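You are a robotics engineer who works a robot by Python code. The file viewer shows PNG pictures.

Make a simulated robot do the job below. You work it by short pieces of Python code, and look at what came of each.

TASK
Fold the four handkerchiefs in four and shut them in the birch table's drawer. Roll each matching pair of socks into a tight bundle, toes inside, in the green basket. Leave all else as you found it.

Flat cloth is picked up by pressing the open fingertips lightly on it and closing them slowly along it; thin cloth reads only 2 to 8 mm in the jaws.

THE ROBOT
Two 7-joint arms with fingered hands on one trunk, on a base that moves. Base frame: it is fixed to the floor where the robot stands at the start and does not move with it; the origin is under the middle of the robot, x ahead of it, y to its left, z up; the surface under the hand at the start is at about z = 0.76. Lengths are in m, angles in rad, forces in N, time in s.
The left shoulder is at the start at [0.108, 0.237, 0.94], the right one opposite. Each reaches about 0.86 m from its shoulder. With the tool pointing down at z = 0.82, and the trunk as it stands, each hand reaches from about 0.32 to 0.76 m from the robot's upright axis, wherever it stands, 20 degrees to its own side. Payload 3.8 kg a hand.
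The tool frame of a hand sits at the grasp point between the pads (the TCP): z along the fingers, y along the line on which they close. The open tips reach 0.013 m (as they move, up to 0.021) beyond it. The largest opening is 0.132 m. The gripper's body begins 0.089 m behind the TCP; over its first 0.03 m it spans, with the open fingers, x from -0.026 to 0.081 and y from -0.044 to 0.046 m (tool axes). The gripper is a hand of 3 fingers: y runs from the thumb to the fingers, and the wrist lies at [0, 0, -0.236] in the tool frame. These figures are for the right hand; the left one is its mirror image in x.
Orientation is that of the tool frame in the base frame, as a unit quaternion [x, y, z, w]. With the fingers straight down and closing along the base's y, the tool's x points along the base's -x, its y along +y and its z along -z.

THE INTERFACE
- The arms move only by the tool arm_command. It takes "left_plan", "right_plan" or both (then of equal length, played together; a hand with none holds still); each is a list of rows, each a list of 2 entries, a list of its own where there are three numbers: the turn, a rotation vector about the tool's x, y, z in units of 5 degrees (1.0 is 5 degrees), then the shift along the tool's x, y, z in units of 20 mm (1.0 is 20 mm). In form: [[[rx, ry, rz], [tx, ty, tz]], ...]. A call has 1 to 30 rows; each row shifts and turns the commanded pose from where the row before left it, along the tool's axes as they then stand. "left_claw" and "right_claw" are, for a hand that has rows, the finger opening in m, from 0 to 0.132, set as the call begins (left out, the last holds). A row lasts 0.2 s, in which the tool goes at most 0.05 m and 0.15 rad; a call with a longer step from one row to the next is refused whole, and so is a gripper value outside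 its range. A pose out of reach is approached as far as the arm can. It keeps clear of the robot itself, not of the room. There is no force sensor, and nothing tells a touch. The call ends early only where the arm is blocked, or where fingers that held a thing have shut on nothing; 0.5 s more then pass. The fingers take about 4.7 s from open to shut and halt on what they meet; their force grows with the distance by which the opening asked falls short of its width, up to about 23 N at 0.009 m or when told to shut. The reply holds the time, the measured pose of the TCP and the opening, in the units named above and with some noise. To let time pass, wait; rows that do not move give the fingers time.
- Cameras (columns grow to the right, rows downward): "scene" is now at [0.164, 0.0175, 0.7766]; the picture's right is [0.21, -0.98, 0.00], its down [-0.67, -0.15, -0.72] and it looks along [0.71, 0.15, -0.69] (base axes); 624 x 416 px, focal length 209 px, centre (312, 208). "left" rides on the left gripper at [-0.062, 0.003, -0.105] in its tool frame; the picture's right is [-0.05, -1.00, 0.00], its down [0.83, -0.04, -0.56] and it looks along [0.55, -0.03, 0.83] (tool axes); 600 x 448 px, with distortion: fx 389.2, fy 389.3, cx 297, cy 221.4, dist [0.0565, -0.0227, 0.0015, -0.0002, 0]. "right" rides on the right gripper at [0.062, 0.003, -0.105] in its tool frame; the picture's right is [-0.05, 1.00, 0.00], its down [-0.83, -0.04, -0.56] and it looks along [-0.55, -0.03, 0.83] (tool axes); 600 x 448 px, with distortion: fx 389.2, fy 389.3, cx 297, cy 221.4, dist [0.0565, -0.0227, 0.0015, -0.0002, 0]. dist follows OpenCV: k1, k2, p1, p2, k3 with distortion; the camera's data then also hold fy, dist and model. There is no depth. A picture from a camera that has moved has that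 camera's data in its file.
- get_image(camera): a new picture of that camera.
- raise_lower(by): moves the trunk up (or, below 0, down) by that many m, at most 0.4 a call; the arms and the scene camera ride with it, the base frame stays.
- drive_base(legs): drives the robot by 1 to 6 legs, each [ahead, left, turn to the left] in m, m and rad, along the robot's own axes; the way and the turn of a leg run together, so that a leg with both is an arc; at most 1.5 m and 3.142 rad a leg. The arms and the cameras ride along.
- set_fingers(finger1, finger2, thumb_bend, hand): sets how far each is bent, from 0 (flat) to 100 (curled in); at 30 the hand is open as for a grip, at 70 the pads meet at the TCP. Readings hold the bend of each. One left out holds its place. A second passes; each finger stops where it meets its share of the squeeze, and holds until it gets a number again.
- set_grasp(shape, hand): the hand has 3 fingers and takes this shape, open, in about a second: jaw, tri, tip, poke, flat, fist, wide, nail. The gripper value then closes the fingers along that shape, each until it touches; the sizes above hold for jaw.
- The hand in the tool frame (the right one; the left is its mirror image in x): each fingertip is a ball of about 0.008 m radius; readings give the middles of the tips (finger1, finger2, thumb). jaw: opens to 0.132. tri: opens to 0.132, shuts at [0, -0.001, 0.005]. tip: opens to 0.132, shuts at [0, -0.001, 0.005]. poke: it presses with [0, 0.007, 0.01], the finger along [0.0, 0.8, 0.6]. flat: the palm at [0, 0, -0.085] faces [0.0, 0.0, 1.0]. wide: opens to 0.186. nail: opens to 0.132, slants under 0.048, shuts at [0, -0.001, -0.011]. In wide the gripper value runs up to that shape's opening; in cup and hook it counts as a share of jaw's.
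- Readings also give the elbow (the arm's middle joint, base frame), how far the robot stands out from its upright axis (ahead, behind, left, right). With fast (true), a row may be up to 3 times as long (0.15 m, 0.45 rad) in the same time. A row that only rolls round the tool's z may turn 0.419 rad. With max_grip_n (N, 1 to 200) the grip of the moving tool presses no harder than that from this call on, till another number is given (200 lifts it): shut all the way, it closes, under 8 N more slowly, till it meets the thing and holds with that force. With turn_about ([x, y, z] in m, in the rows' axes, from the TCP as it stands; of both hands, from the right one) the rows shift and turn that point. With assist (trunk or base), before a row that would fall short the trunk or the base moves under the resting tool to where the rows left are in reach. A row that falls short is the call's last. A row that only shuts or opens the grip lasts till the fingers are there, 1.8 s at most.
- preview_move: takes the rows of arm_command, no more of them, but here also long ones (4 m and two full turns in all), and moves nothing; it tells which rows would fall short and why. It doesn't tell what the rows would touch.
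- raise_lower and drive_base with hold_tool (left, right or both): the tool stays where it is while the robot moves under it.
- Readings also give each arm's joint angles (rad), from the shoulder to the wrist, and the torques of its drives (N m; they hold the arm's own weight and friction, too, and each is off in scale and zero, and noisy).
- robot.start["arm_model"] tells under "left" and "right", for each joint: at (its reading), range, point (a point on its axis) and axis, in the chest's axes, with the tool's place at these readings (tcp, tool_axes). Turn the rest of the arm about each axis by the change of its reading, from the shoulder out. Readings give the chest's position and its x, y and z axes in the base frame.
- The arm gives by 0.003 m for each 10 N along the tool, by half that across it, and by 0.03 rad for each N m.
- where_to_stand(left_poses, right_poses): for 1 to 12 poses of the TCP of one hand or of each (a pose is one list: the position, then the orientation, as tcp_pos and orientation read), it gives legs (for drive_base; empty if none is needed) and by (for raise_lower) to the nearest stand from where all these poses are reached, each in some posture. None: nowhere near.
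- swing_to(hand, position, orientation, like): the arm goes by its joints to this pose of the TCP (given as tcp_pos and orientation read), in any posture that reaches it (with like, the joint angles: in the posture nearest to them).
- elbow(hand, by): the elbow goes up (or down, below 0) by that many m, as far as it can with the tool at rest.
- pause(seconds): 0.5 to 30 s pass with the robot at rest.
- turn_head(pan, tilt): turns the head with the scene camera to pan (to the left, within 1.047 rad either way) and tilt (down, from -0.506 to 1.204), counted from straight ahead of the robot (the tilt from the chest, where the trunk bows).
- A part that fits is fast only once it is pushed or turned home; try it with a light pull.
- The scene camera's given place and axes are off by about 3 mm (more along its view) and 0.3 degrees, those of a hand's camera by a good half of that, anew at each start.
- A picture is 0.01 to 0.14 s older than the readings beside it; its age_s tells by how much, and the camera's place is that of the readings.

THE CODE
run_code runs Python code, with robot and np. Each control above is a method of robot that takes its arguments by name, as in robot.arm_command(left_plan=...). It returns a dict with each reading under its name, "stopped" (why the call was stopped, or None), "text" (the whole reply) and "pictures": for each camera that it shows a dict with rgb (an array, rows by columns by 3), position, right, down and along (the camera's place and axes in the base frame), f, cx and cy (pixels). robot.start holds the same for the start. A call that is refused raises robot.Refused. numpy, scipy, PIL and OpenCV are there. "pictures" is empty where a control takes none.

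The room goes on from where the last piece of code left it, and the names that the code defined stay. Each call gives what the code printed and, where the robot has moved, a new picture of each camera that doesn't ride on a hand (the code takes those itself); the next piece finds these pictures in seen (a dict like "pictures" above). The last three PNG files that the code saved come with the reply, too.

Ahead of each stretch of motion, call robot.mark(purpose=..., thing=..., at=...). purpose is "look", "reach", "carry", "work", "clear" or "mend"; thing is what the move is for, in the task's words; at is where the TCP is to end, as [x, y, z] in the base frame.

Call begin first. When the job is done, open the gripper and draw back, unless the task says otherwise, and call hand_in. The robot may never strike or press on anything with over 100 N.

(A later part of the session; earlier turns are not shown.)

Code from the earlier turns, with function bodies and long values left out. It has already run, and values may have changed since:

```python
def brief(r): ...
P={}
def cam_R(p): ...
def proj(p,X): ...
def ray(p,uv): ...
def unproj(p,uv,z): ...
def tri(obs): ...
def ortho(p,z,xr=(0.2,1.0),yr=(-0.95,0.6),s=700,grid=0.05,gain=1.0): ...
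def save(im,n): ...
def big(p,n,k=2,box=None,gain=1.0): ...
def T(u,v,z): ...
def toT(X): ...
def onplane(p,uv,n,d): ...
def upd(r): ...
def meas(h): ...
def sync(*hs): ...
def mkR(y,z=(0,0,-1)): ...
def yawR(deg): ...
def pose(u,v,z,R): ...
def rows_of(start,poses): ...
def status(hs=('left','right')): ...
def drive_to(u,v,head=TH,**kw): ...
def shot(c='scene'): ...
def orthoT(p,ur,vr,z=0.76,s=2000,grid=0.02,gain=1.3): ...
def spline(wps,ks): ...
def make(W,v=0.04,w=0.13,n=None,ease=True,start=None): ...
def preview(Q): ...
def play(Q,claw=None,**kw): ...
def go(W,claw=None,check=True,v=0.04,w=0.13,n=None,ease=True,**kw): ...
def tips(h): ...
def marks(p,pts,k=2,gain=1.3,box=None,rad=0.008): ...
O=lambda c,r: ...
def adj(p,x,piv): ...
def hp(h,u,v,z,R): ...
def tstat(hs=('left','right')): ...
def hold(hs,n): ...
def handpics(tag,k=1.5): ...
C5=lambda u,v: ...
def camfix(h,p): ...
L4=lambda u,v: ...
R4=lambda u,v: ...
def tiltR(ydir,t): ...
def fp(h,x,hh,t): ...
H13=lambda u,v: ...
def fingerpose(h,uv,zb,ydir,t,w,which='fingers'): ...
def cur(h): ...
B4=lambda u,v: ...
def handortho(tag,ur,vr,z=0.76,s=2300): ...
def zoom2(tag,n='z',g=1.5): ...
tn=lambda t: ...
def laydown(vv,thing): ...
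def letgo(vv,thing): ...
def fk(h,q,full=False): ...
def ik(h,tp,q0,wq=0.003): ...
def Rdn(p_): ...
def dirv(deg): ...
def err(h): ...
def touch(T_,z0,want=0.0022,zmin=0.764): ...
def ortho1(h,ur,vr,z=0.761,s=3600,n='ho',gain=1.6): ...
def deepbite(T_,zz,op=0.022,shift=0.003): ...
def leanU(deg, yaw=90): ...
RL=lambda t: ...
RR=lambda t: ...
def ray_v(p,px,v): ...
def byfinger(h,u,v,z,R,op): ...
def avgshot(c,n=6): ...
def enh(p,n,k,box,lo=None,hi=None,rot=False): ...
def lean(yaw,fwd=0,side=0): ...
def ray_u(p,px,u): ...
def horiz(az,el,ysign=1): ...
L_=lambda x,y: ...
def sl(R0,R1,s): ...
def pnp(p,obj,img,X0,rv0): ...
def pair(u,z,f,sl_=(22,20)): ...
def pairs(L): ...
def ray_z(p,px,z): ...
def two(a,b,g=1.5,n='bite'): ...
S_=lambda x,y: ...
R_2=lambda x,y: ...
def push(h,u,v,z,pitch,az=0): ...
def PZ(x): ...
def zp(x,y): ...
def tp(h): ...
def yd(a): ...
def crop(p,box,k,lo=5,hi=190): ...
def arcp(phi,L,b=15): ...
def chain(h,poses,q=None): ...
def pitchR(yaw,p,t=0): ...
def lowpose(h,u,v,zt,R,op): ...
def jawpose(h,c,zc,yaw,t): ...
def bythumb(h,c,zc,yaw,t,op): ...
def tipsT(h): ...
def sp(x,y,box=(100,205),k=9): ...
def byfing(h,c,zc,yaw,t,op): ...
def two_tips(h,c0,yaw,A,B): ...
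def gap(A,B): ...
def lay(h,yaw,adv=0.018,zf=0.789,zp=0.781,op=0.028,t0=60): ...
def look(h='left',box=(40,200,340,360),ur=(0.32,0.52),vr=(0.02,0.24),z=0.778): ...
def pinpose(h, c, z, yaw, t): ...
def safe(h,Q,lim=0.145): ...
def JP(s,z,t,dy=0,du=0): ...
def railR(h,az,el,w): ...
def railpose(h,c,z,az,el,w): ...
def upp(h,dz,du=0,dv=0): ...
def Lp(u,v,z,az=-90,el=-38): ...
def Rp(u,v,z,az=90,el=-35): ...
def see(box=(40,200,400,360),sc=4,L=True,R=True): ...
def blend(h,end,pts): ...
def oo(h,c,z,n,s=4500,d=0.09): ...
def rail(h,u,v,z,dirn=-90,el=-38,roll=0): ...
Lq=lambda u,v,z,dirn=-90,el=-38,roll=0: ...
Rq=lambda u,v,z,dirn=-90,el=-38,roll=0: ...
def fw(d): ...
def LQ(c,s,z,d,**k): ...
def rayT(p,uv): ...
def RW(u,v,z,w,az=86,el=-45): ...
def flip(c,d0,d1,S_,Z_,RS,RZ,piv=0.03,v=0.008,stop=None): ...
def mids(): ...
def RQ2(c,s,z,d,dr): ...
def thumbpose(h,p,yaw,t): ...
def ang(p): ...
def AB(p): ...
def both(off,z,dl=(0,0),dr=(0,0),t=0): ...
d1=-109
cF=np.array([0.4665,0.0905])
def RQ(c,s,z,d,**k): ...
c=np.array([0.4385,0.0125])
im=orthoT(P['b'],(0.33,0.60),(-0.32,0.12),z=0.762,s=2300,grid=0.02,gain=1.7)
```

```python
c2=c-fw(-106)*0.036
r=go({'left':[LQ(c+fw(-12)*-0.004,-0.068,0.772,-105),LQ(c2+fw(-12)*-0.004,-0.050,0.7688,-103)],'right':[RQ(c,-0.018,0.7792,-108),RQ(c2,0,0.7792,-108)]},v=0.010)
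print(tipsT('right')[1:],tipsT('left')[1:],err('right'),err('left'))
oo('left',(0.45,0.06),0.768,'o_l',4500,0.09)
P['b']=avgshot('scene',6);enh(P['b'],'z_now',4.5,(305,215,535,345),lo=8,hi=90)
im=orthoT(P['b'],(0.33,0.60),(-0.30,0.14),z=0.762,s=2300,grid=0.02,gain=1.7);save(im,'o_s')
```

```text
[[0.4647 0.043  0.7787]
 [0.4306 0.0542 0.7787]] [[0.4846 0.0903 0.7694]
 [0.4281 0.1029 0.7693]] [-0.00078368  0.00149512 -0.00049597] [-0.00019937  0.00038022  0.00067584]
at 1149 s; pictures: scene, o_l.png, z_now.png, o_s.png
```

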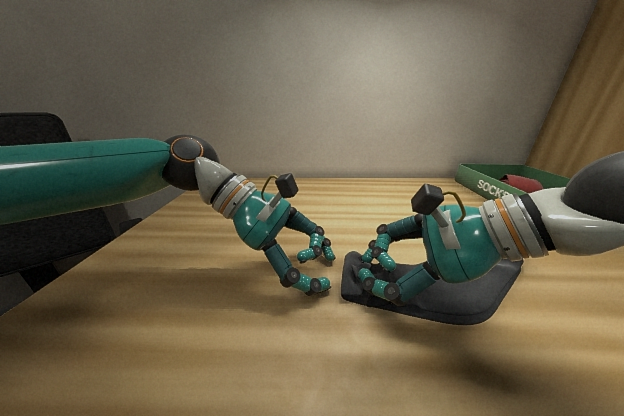

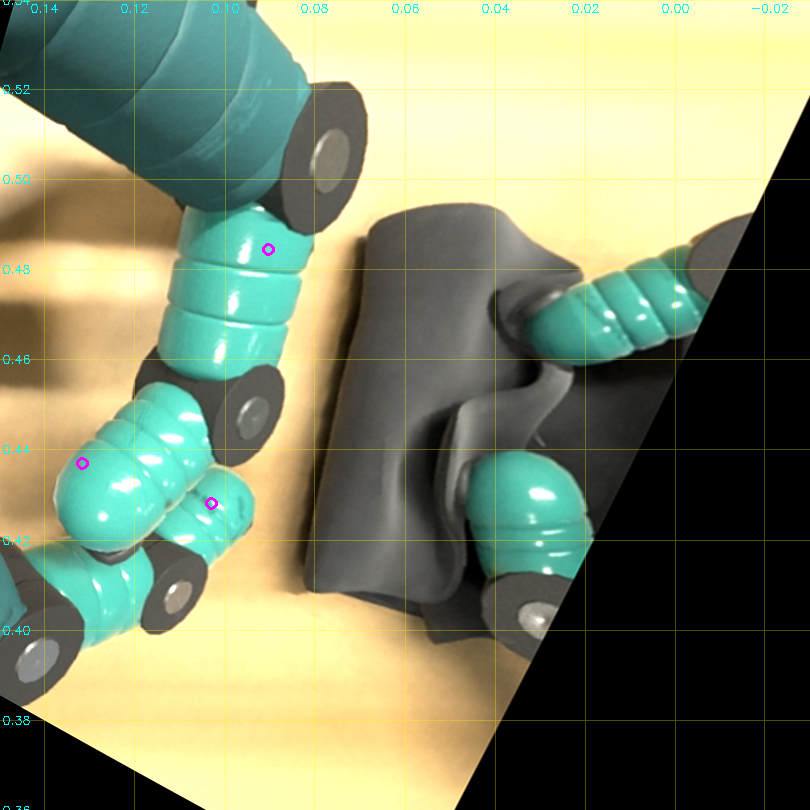

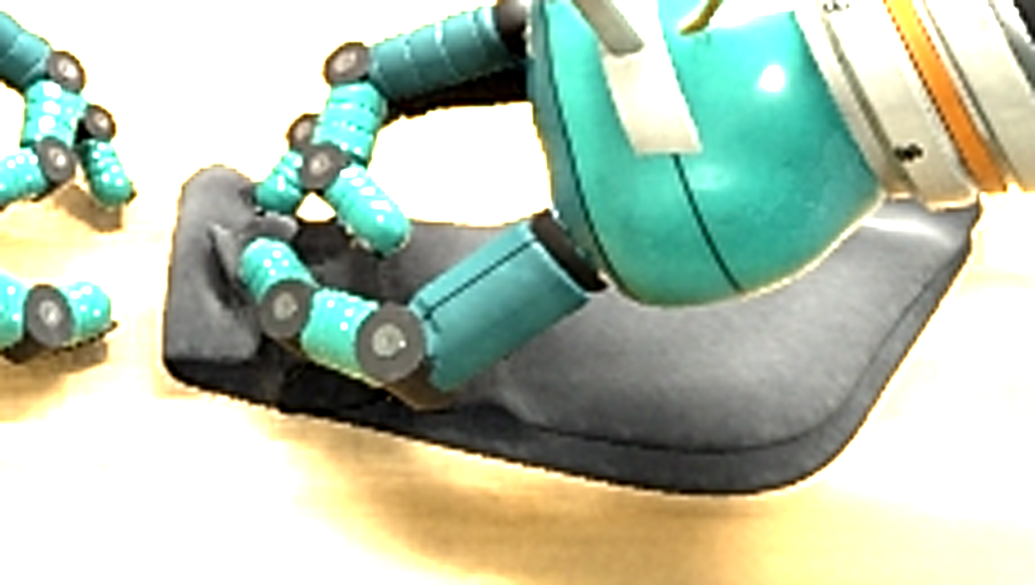

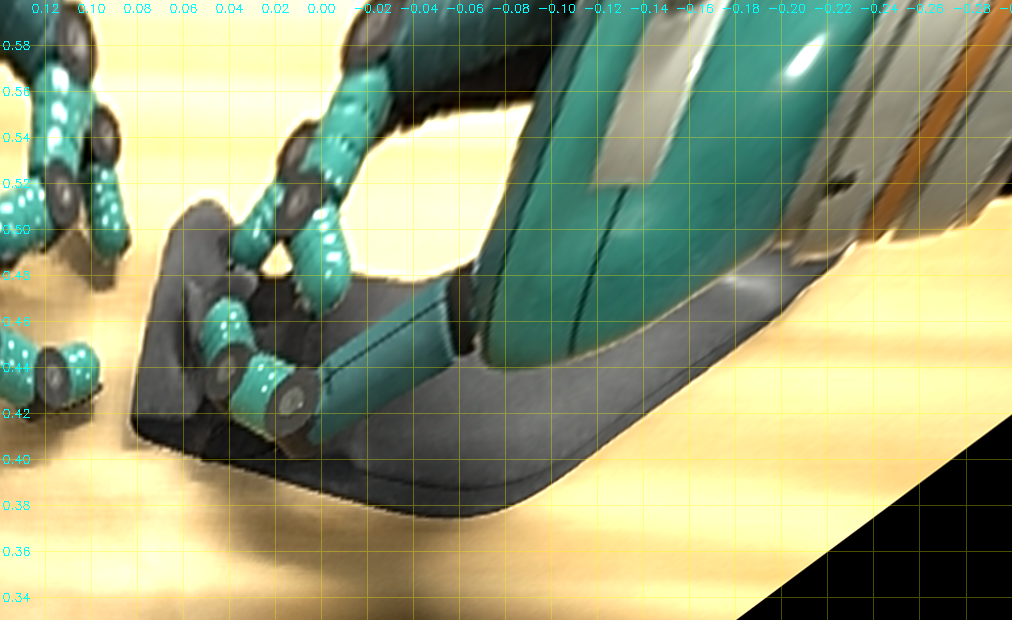

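```python
robot.mark(purpose='work',thing='dark socks',at=list(T(0.45,0.068,0.778)))
c=np.array([0.4455,0.049]);d=-103
r=go({'left':[LQ(c,-0.030,0.7688,d),LQ(c,-0.0245,0.7695,d),LQ(c,-0.020,0.7765,d)]},v=0.007)
print(tipsT('right')[1:],tipsT('left')[1:],err('right'),err('left'))
def see2(box=(320,235,420,315),sc=9):
    P['a2']=avgshot('right',3);enh(P['a2'],'rr',1.6,(0,0,600,448),lo=8,hi=95)
    P['a']=avgshot('left',3);enh(P['a'],'ll',1.6,(0,0,600,448),lo=8,hi=110)
    P['b']=avgshot('scene',6);enh(P['b'],'z_now',sc,box,lo=8,hi=70)
see2()
```

```text
[[0.4647 0.0428 0.7788]
 [0.4306 0.054  0.7788]] [[0.4789 0.063  0.7754]
 [0.4224 0.0757 0.7752]] [-0.00075084  0.00129784 -0.00039597] [-0.00013456  0.00124295 -0.00102416]
at 1151 s; pictures: scene, rr.png, ll.png, z_now.png
```

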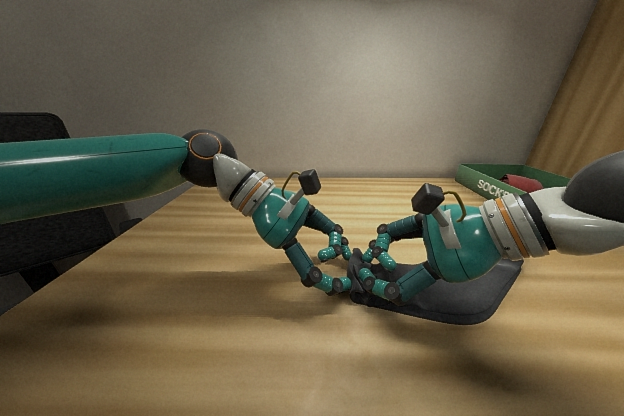

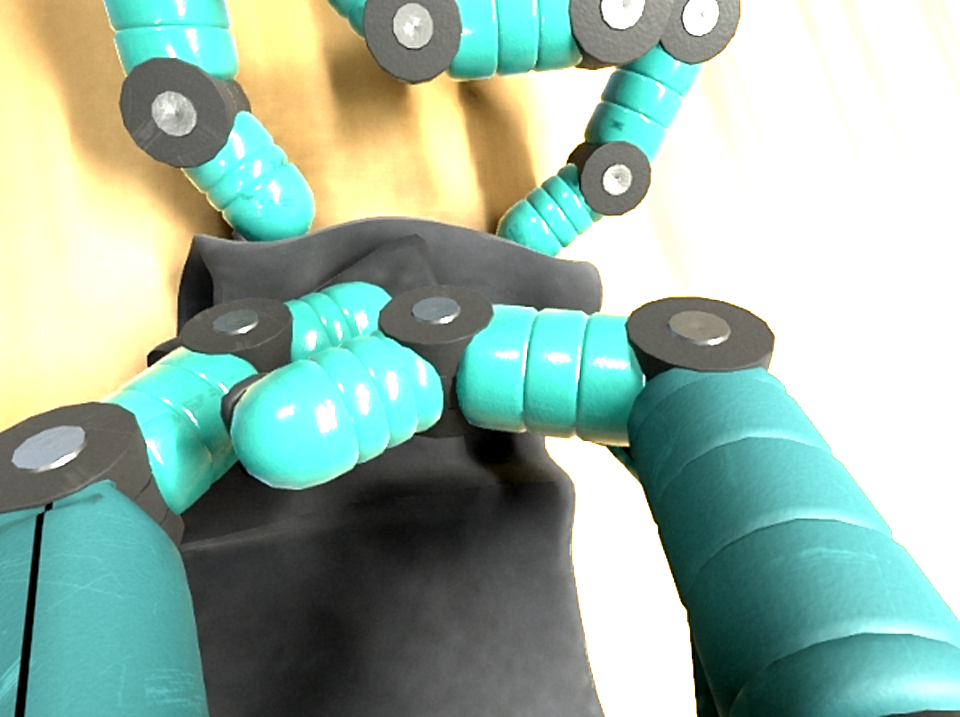

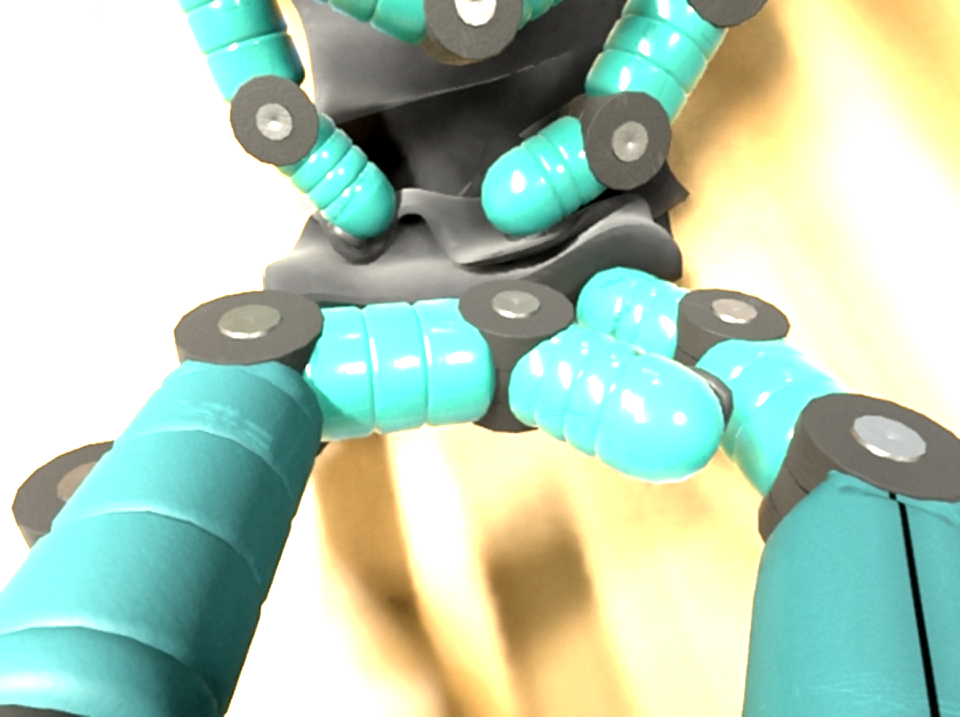

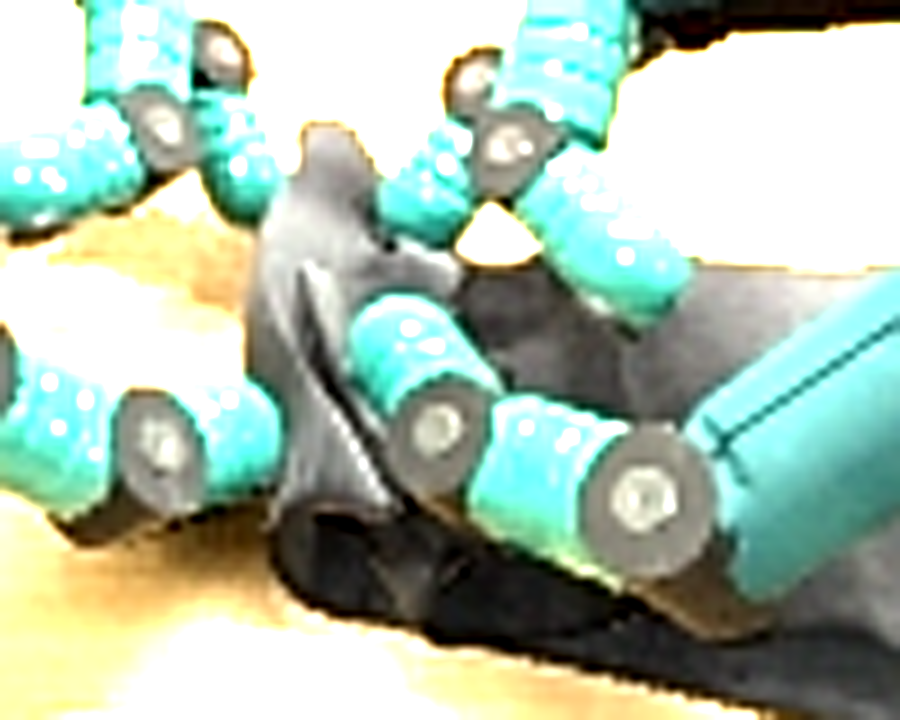

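```python
cp=np.array([0.4477,0.0486])
r=go({'right':[RQ(cp,0.002,0.786,-108),RQ(cp,0.016,0.789,-106),RQ(cp,0.029,0.783,-104),RQ(cp,0.031,0.7728,-104)],
      'left':[LQ(c,-0.0195,0.7775,d),LQ(c,-0.0185,0.778,d),LQ(c,-0.0175,0.7785,d),LQ(c,-0.017,0.779,d)]},v=0.008)
print(tipsT('right')[1:],tipsT('left')[1:],err('right'),err('left'))
see2((325,235,425,315))
```

```text
[[0.4568 0.0154 0.7736]
 [0.4238 0.0238 0.7742]] [[0.4786 0.0598 0.7783]
 [0.4221 0.0726 0.778 ]] [-0.00079363  0.00124311  0.00080403] [ 0.00024371  0.00107542 -0.00072416]
at 1153 s; pictures: scene, rr.png, ll.png, z_now.png
```

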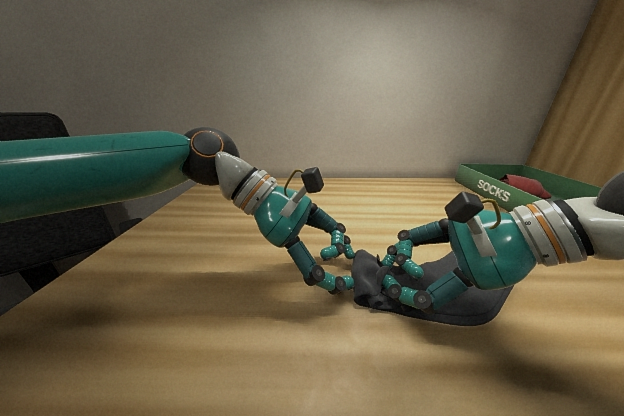

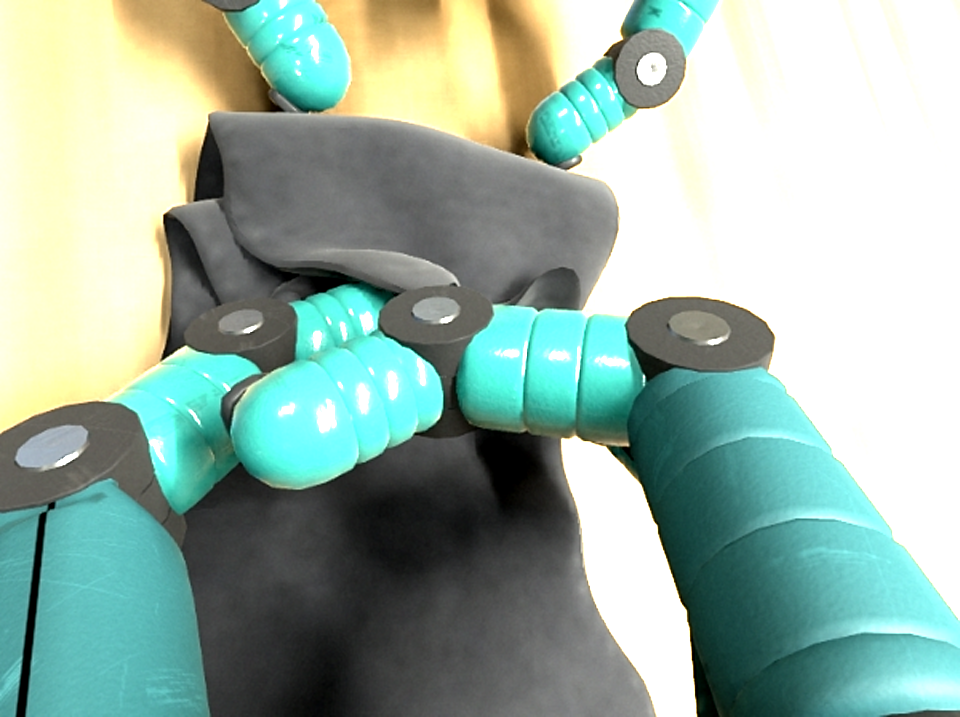

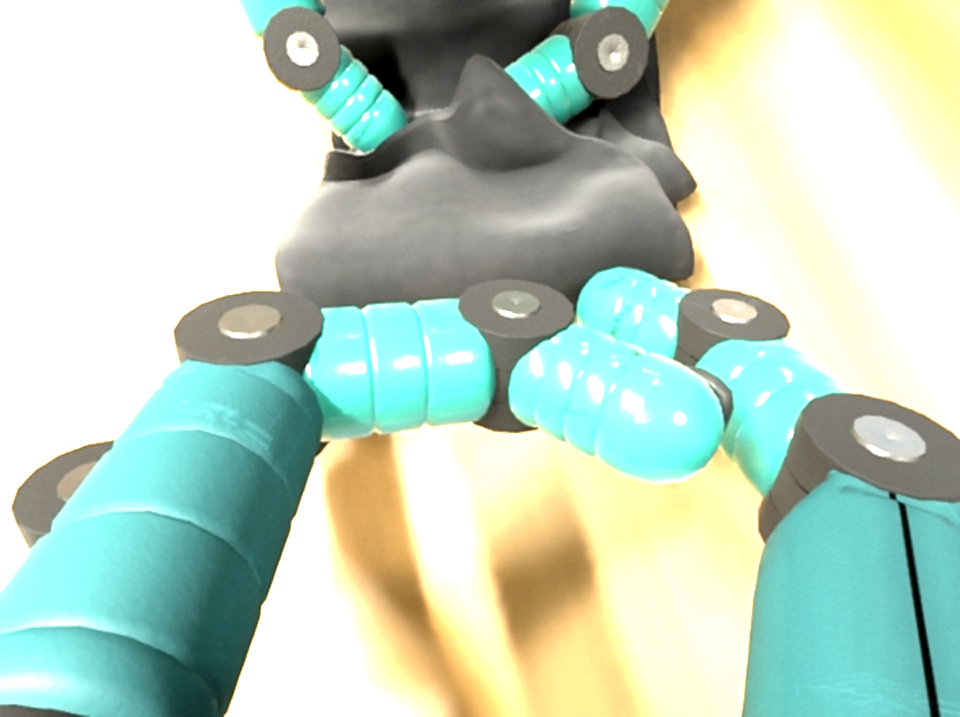

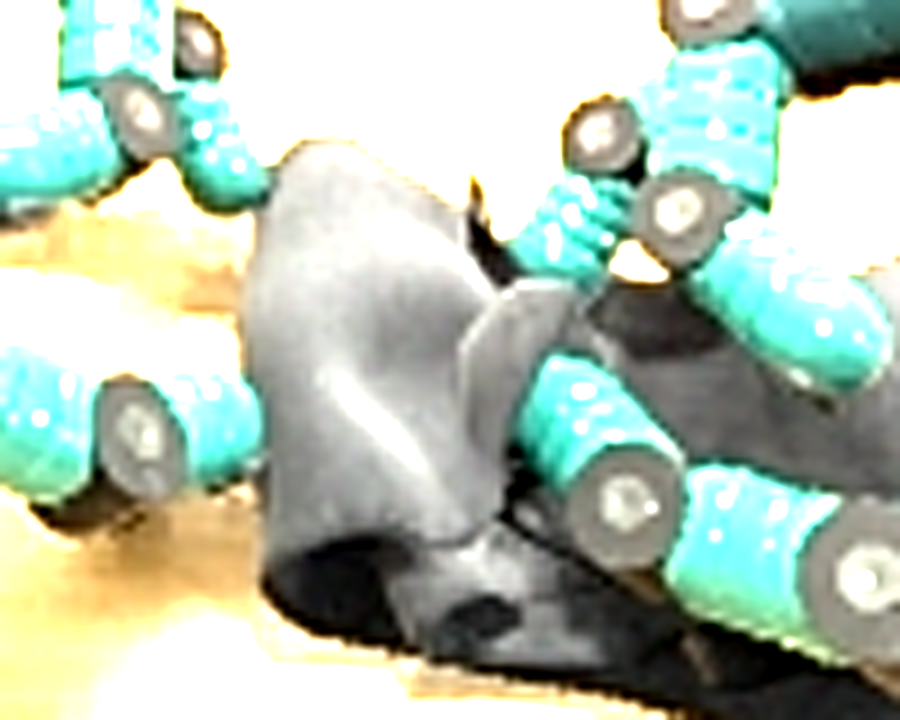

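```python
r=go({'left':[LQ(c,-0.010,0.785,d),LQ(c,-0.001,0.789,d),LQ(c,0.008,0.788,d),LQ(c,0.012,0.783,d)]},v=0.007)
print(tipsT('right')[1:],tipsT('left')[1:],err('right'),err('left'))
see2((330,235,430,315))
```

```text
[[0.4566 0.0152 0.7733]
 [0.4225 0.023  0.7739]] [[0.4724 0.0315 0.783 ]
 [0.4159 0.0443 0.7827]] [-0.0009745   0.00111163  0.00050403] [ 5.30479661e-04  1.02398606e-03 -2.41641459e-05]
at 1155 s; pictures: scene, rr.png, ll.png, z_now.png
```

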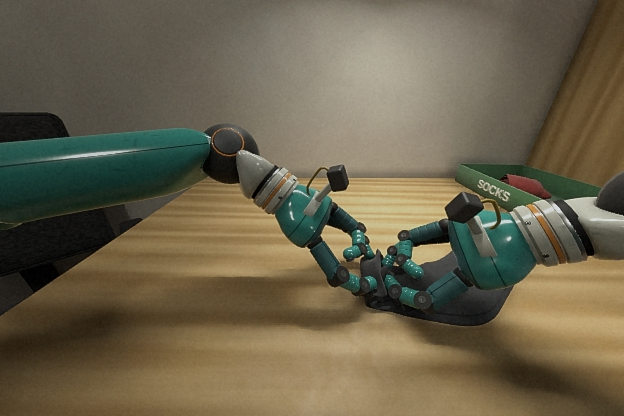

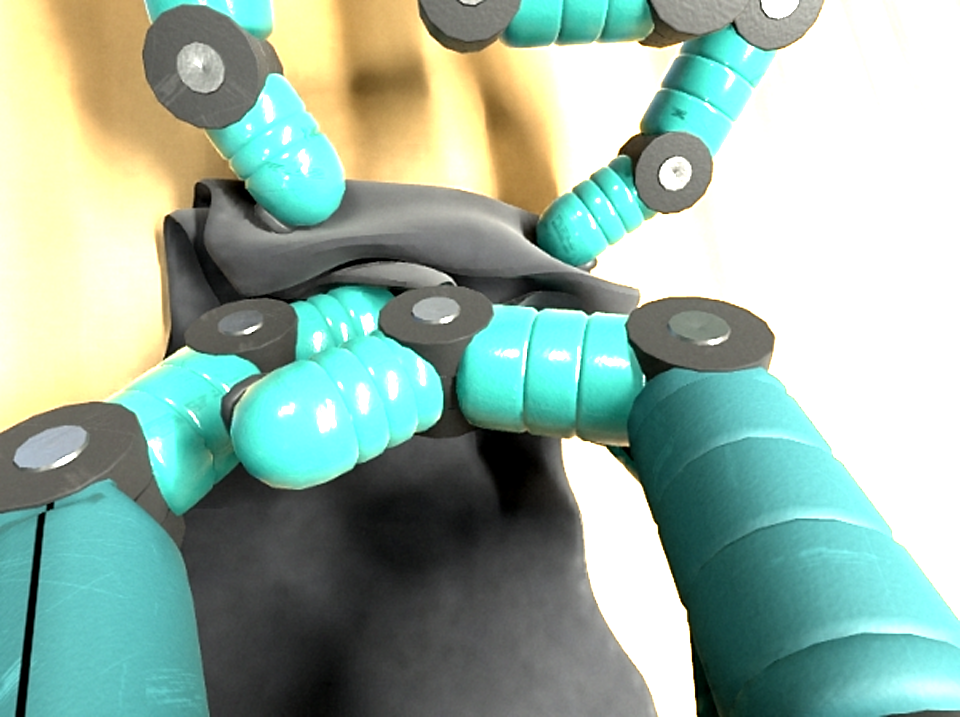

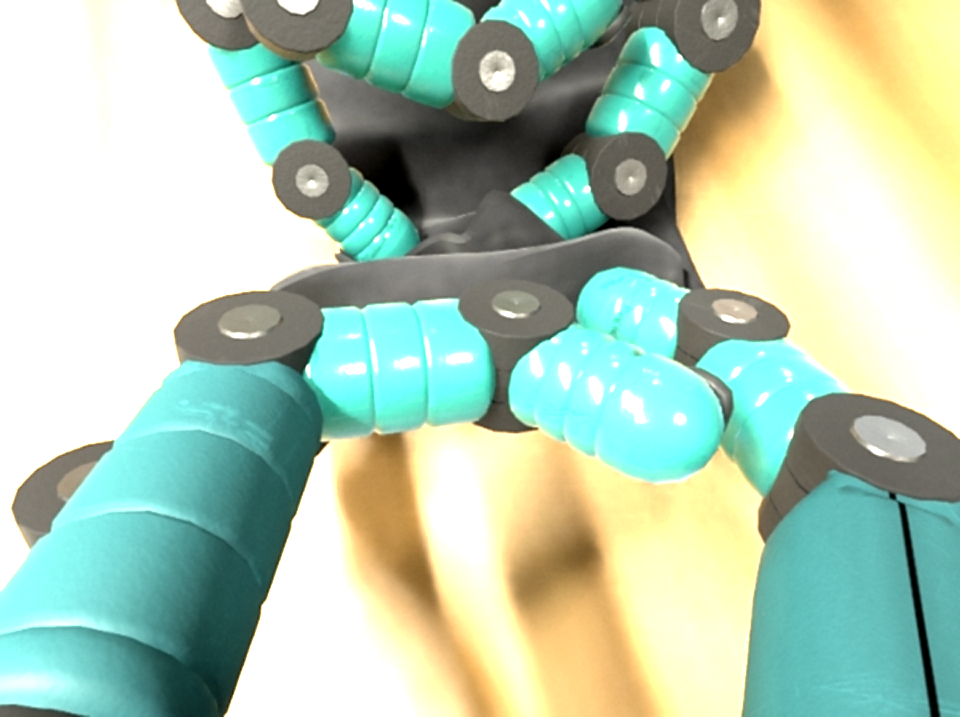

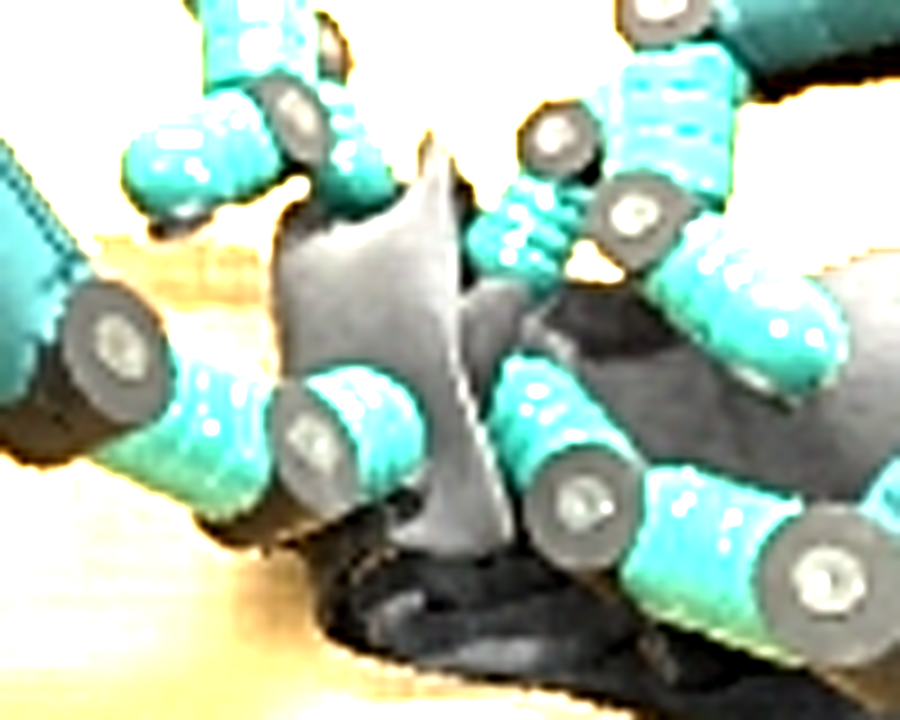

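```python
r=go({'right':[RQ(cp,0.034,0.7765,-104),RQ(cp,0.043,0.778,-104),RQ(cp,0.051,0.776,-104),RQ(cp,0.052,0.7732,-104)],
      'left':[LQ(c,0.0125,0.783,d),LQ(c,0.014,0.7832,d),LQ(c,0.016,0.7832,d),LQ(c,0.017,0.7832,d)]},v=0.007)
r=go({'left':[LQ(c,0.023,0.7835,d),LQ(c,0.029,0.7815,d)]},v=0.006)
print(tipsT('right')[1:],tipsT('left')[1:],err('right'),err('left'))
see2((340,235,440,320))
```

```text
[[ 0.4519 -0.0047  0.7735]
 [ 0.418   0.0029  0.7743]] [[0.4684 0.0152 0.7818]
 [0.4119 0.0279 0.7815]] [-0.0005838   0.00154725  0.00030403] [0.00038911 0.00121499 0.00027584]
at 1158 s; pictures: scene, rr.png, ll.png, z_now.png
```

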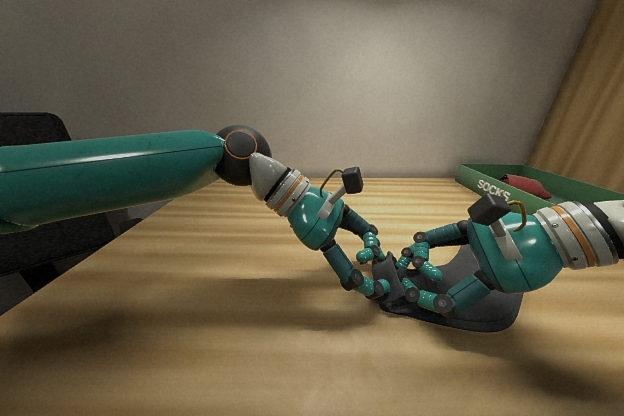

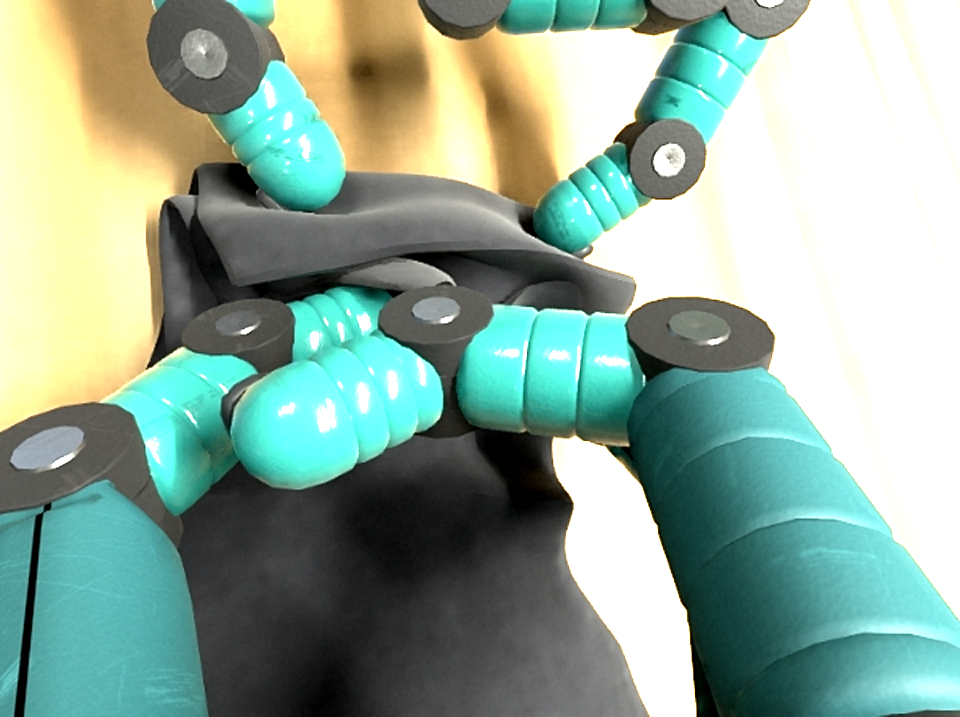

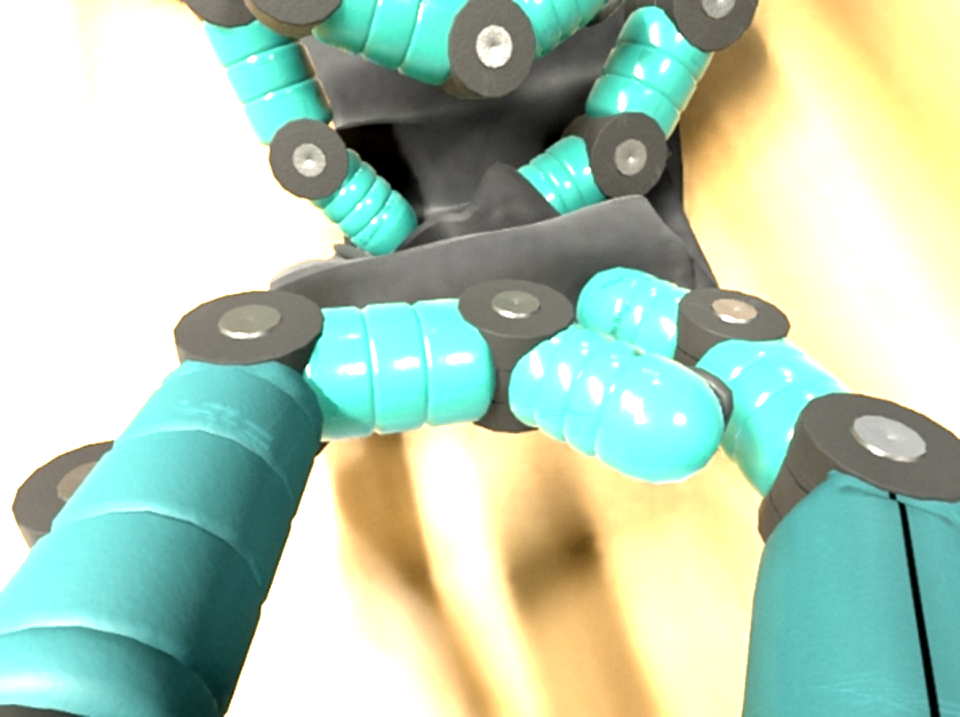

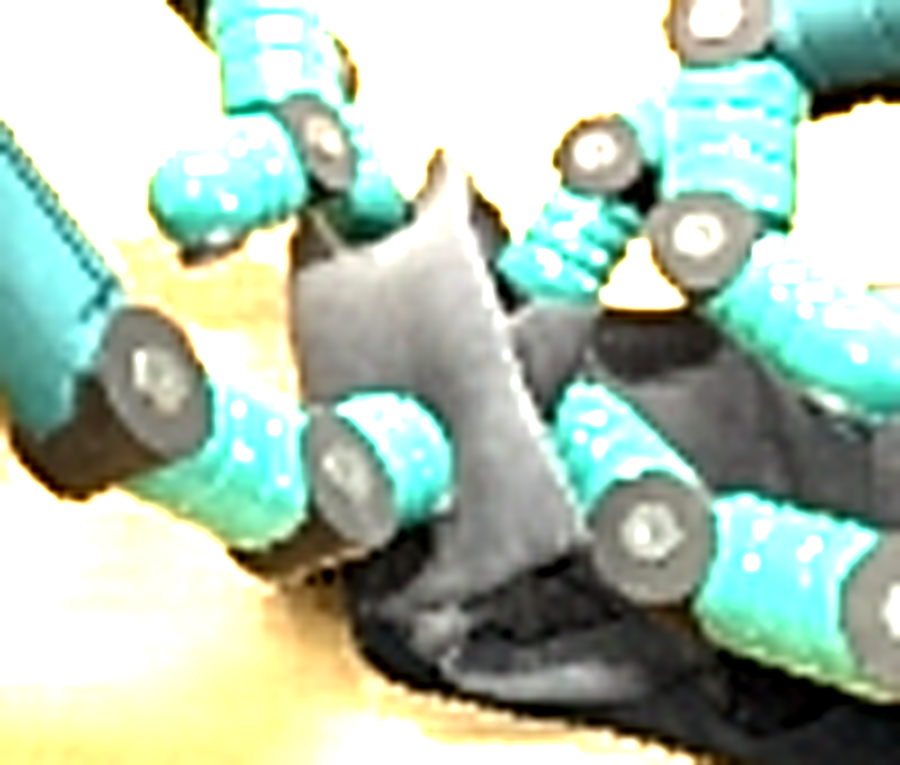

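```python
cl,cr=mids();cl=cl[:2];print(cl,cr)
cq=cl+fw(-102)*0.0145+fw(-12)*0.001
r=go({'right':[RQ(cr[:2],0.005,0.781,-104),RQ(cr[:2],0.007,0.795,-103),RQ(cq,0.003,0.801,-102),RQ(cq,0,0.792,-102),RQ(cq,0,0.7805,-102)]},v=0.009)
print(tipsT('right')[1:],tipsT('left')[1:],err('right'),err('left'))
P['a2']=avgshot('right',3);enh(P['a2'],'r0',1.6,(0,0,600,448),lo=8,hi=95)
r=go({'left':[LQ(cl,-0.004,0.793,d),LQ(cl,-0.028,0.797,d),LQ(cl,-0.052,0.785,d),LQ(cl,-0.056,0.7688,d)],'right':[RQ(cq,0,0.7803,-102),RQ(cq,-0.004,0.7803,-102),RQ(cq,-0.014,0.7803,-102),RQ(cq,-0.018,0.7803,-102)]},v=0.011)
print(tipsT('right')[1:],tipsT('left')[1:],err('right'),err('left'))
P['a2']=avgshot('right',3);enh(P['a2'],'rr',1.6,(0,0,600,448),lo=8,hi=95)
oo('left',(0.44,0.04),0.772,'o_l',4500,0.09)
P['b']=avgshot('scene',6);enh(P['b'],'z_now',5,(320,225,530,340),lo=8,hi=80)
```

```text
[0.44015 0.02155] [ 0.43495 -0.0009   0.7739 ]
[[0.4551 0.0047 0.7805]
 [0.4204 0.0115 0.7809]] [[0.4683 0.0152 0.7818]
 [0.4118 0.028  0.7815]] [-5.46162884e-04  1.30415212e-03  4.03028976e-06] [0.00027405 0.00129721 0.00027584]
[[0.459  0.0216 0.7804]
 [0.4243 0.0285 0.7808]] [[0.4812 0.07   0.7692]
 [0.4248 0.0828 0.7691]] [-0.00042155  0.00066264  0.00010403] [-0.00051393  0.00070071  0.00047584]
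at 1162 s; pictures: scene, rr.png, o_l.png, z_now.png
```

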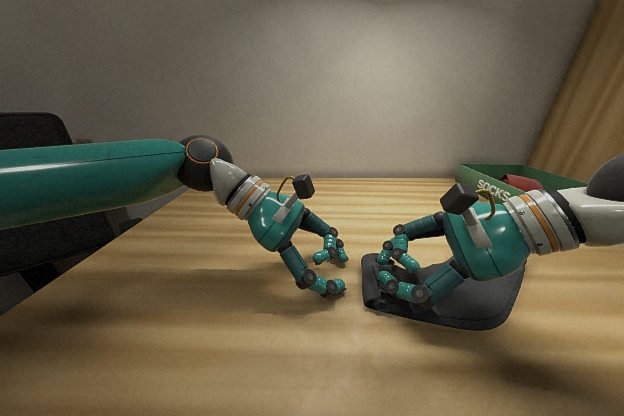

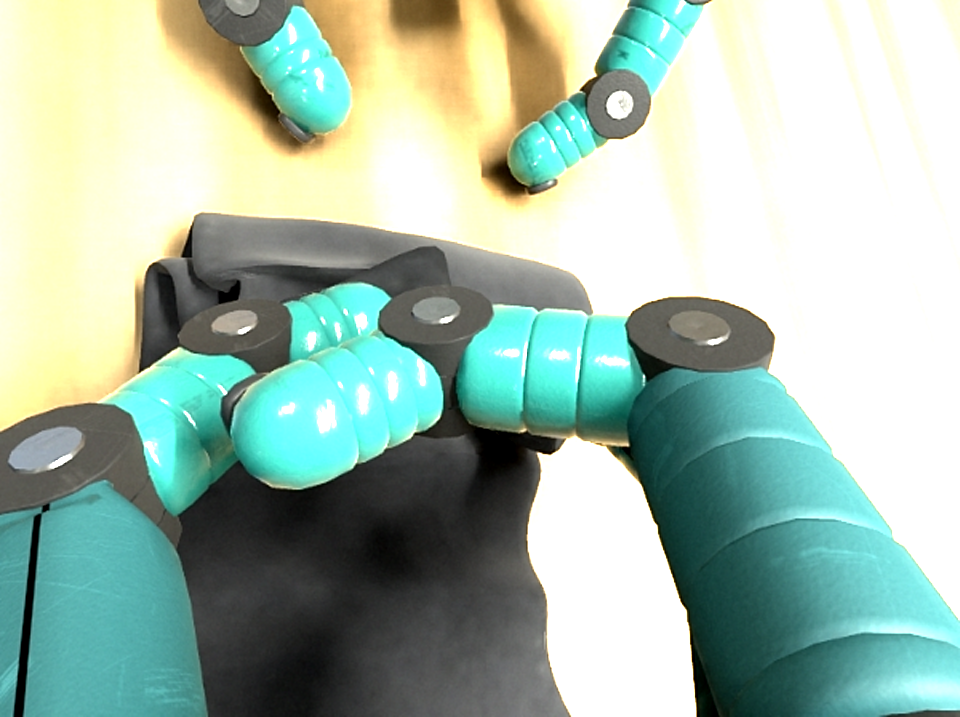

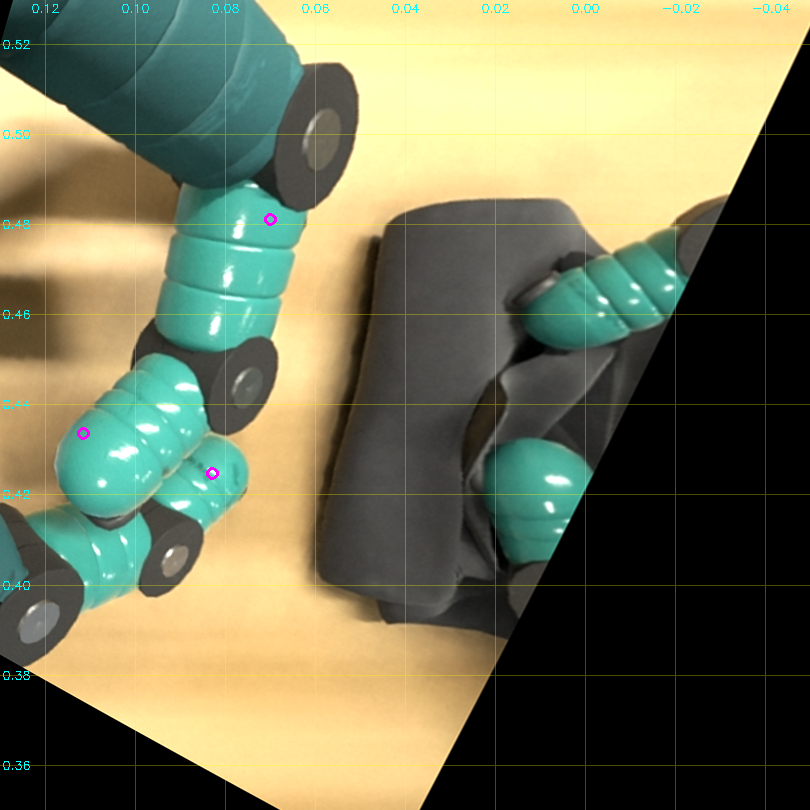

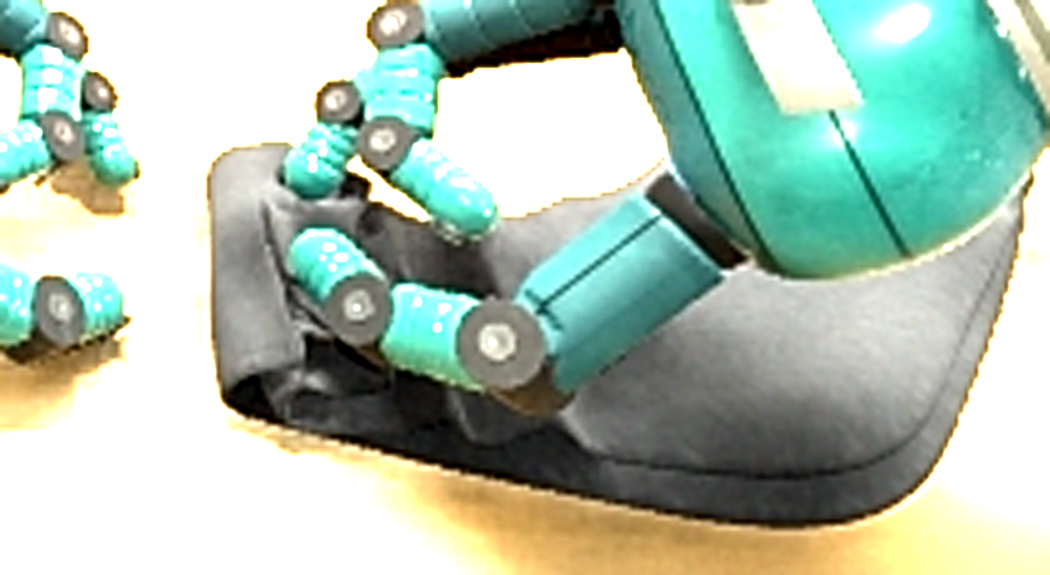

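```python
robot.mark(purpose='mend',thing='dark socks',at=list(T(0.44,0.02,0.80)))
cl,cr=mids();cp=cr[:2].copy();d=-102;c=cp+fw(d+90)*0.0;print(cp)
r=go({'left':[LQ(c,-0.033,0.7688,d),LQ(c,-0.026,0.7695,d),LQ(c,-0.022,0.776,d)]},v=0.009)
r=go({'right':[RQ(cp,0.003,0.788,d),RQ(cp,0.005,0.797,d),RQ(cp,0.003,0.807,d)]},v=0.007)
print(tipsT('right')[1:],tipsT('left')[1:],err('right'),err('left'))
see2((335,235,435,320))
```

```text
[0.44165 0.02505]
[[0.458  0.0193 0.8069]
 [0.4233 0.0262 0.8073]] [[0.4757 0.0412 0.7757]
 [0.419  0.0528 0.7752]] [-5.29540516e-04  1.02774290e-03 -9.59697102e-05] [ 0.00027016  0.00080838 -0.00042416]
at 1165 s; pictures: scene, rr.png, ll.png, z_now.png
```

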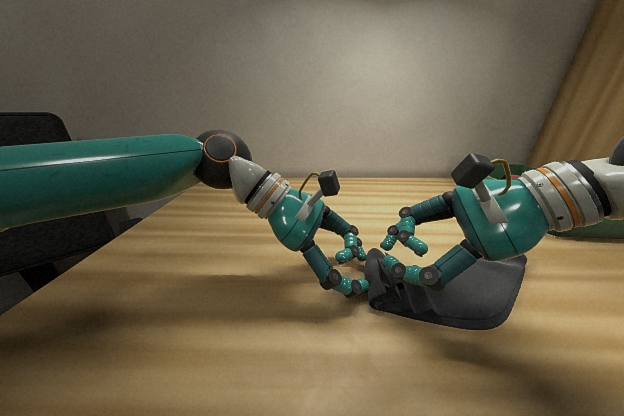

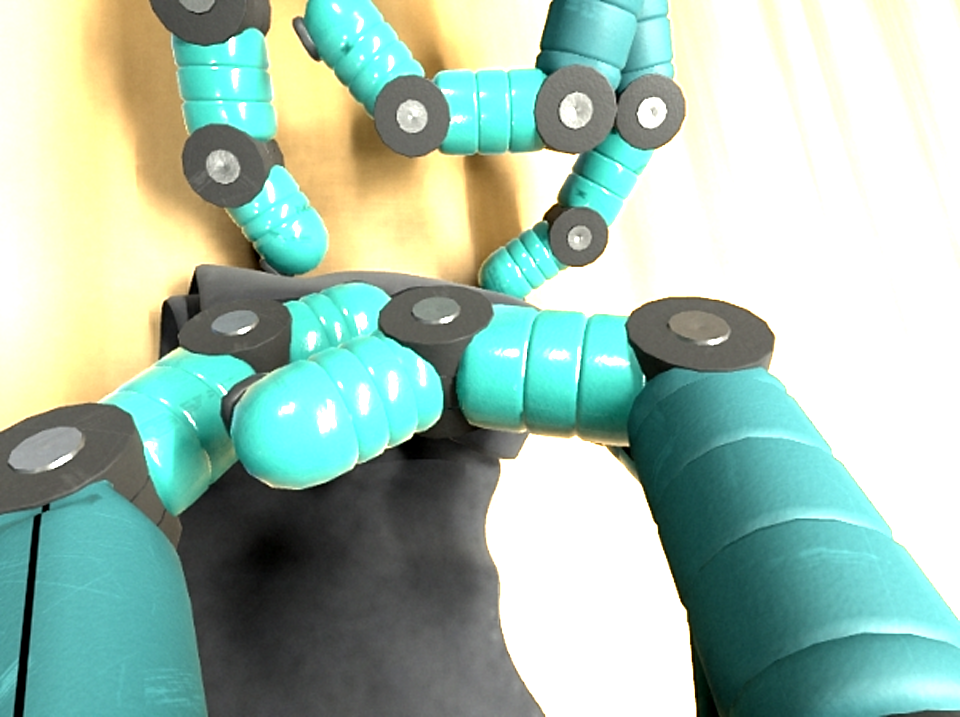

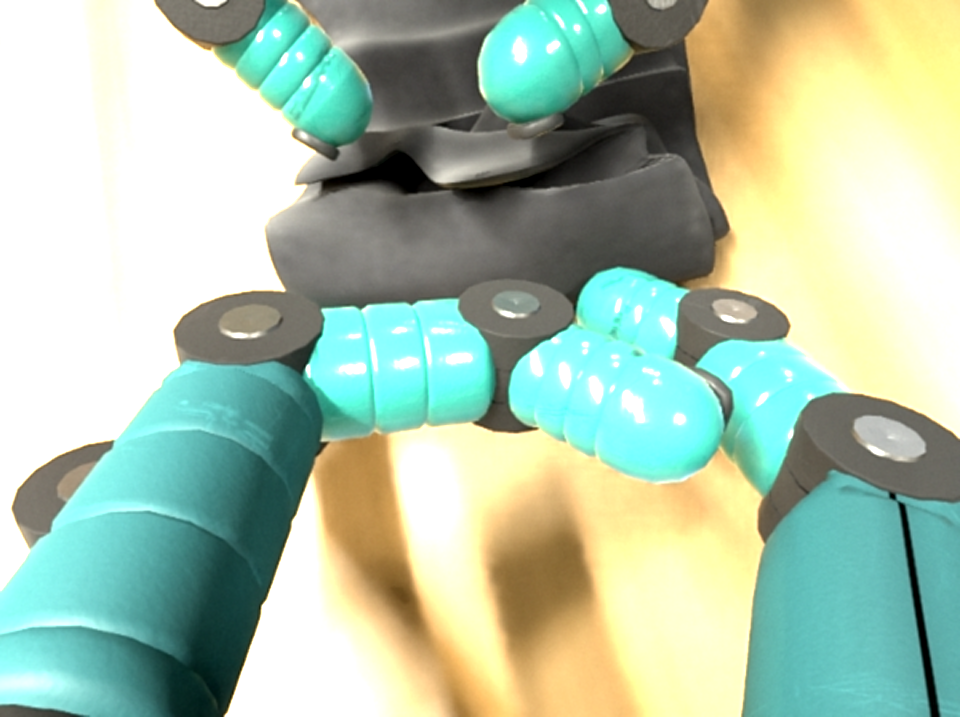

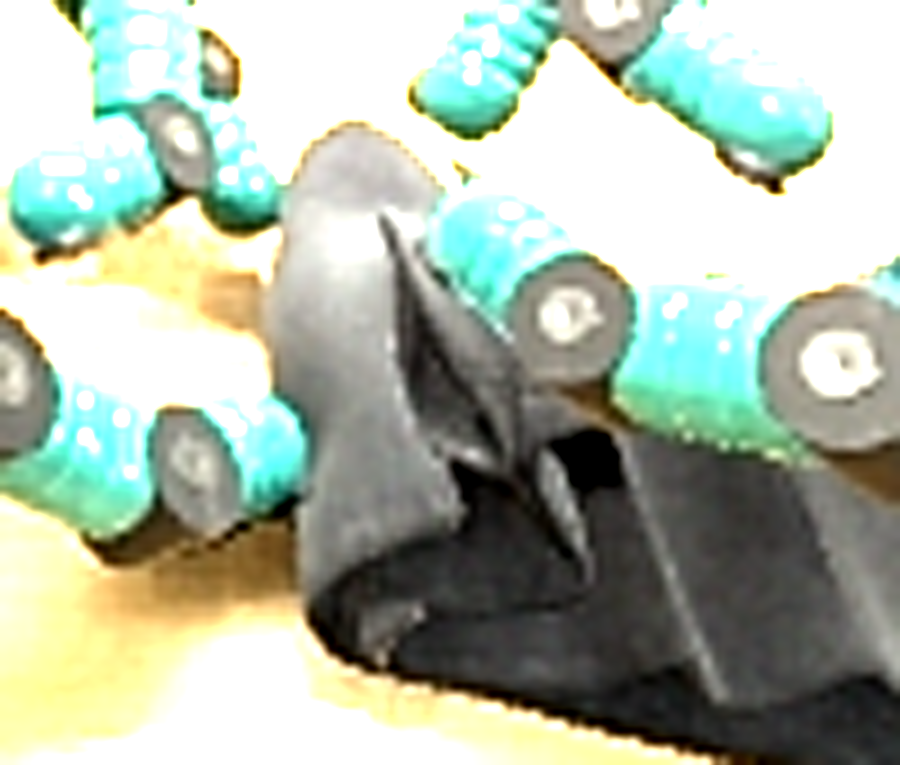

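```python
robot.mark(purpose='work',thing='dark socks',at=list(T(0.437,0.003,0.778)))
r=go({'right':[RQ(cp,-0.005,0.806,d),RQ(cp,-0.006,0.794,d),RQ(cp,0.004,0.790,d),RQ(cp,0.015,0.786,d),RQ(cp,0.023,0.7785,d)],
      'left':[LQ(c,-0.022,0.776,d),LQ(c,-0.022,0.776,d),LQ(c,-0.020,0.778,d),LQ(c,-0.017,0.780,d),LQ(c,-0.017,0.780,d)]},v=0.007)
print(tipsT('right')[1:],tipsT('left')[1:],err('right'),err('left'))
see2((335,235,445,325),8)
```

```text
[[ 4.538e-01 -4.000e-04  7.782e-01]
 [ 4.191e-01  6.400e-03  7.786e-01]] [[0.474  0.0364 0.7794]
 [0.4173 0.0482 0.7789]] [-0.00058417  0.00083084 -0.00029597] [-0.00035171  0.00106343 -0.00072416]
at 1167 s; pictures: scene, rr.png, ll.png, z_now.png
```

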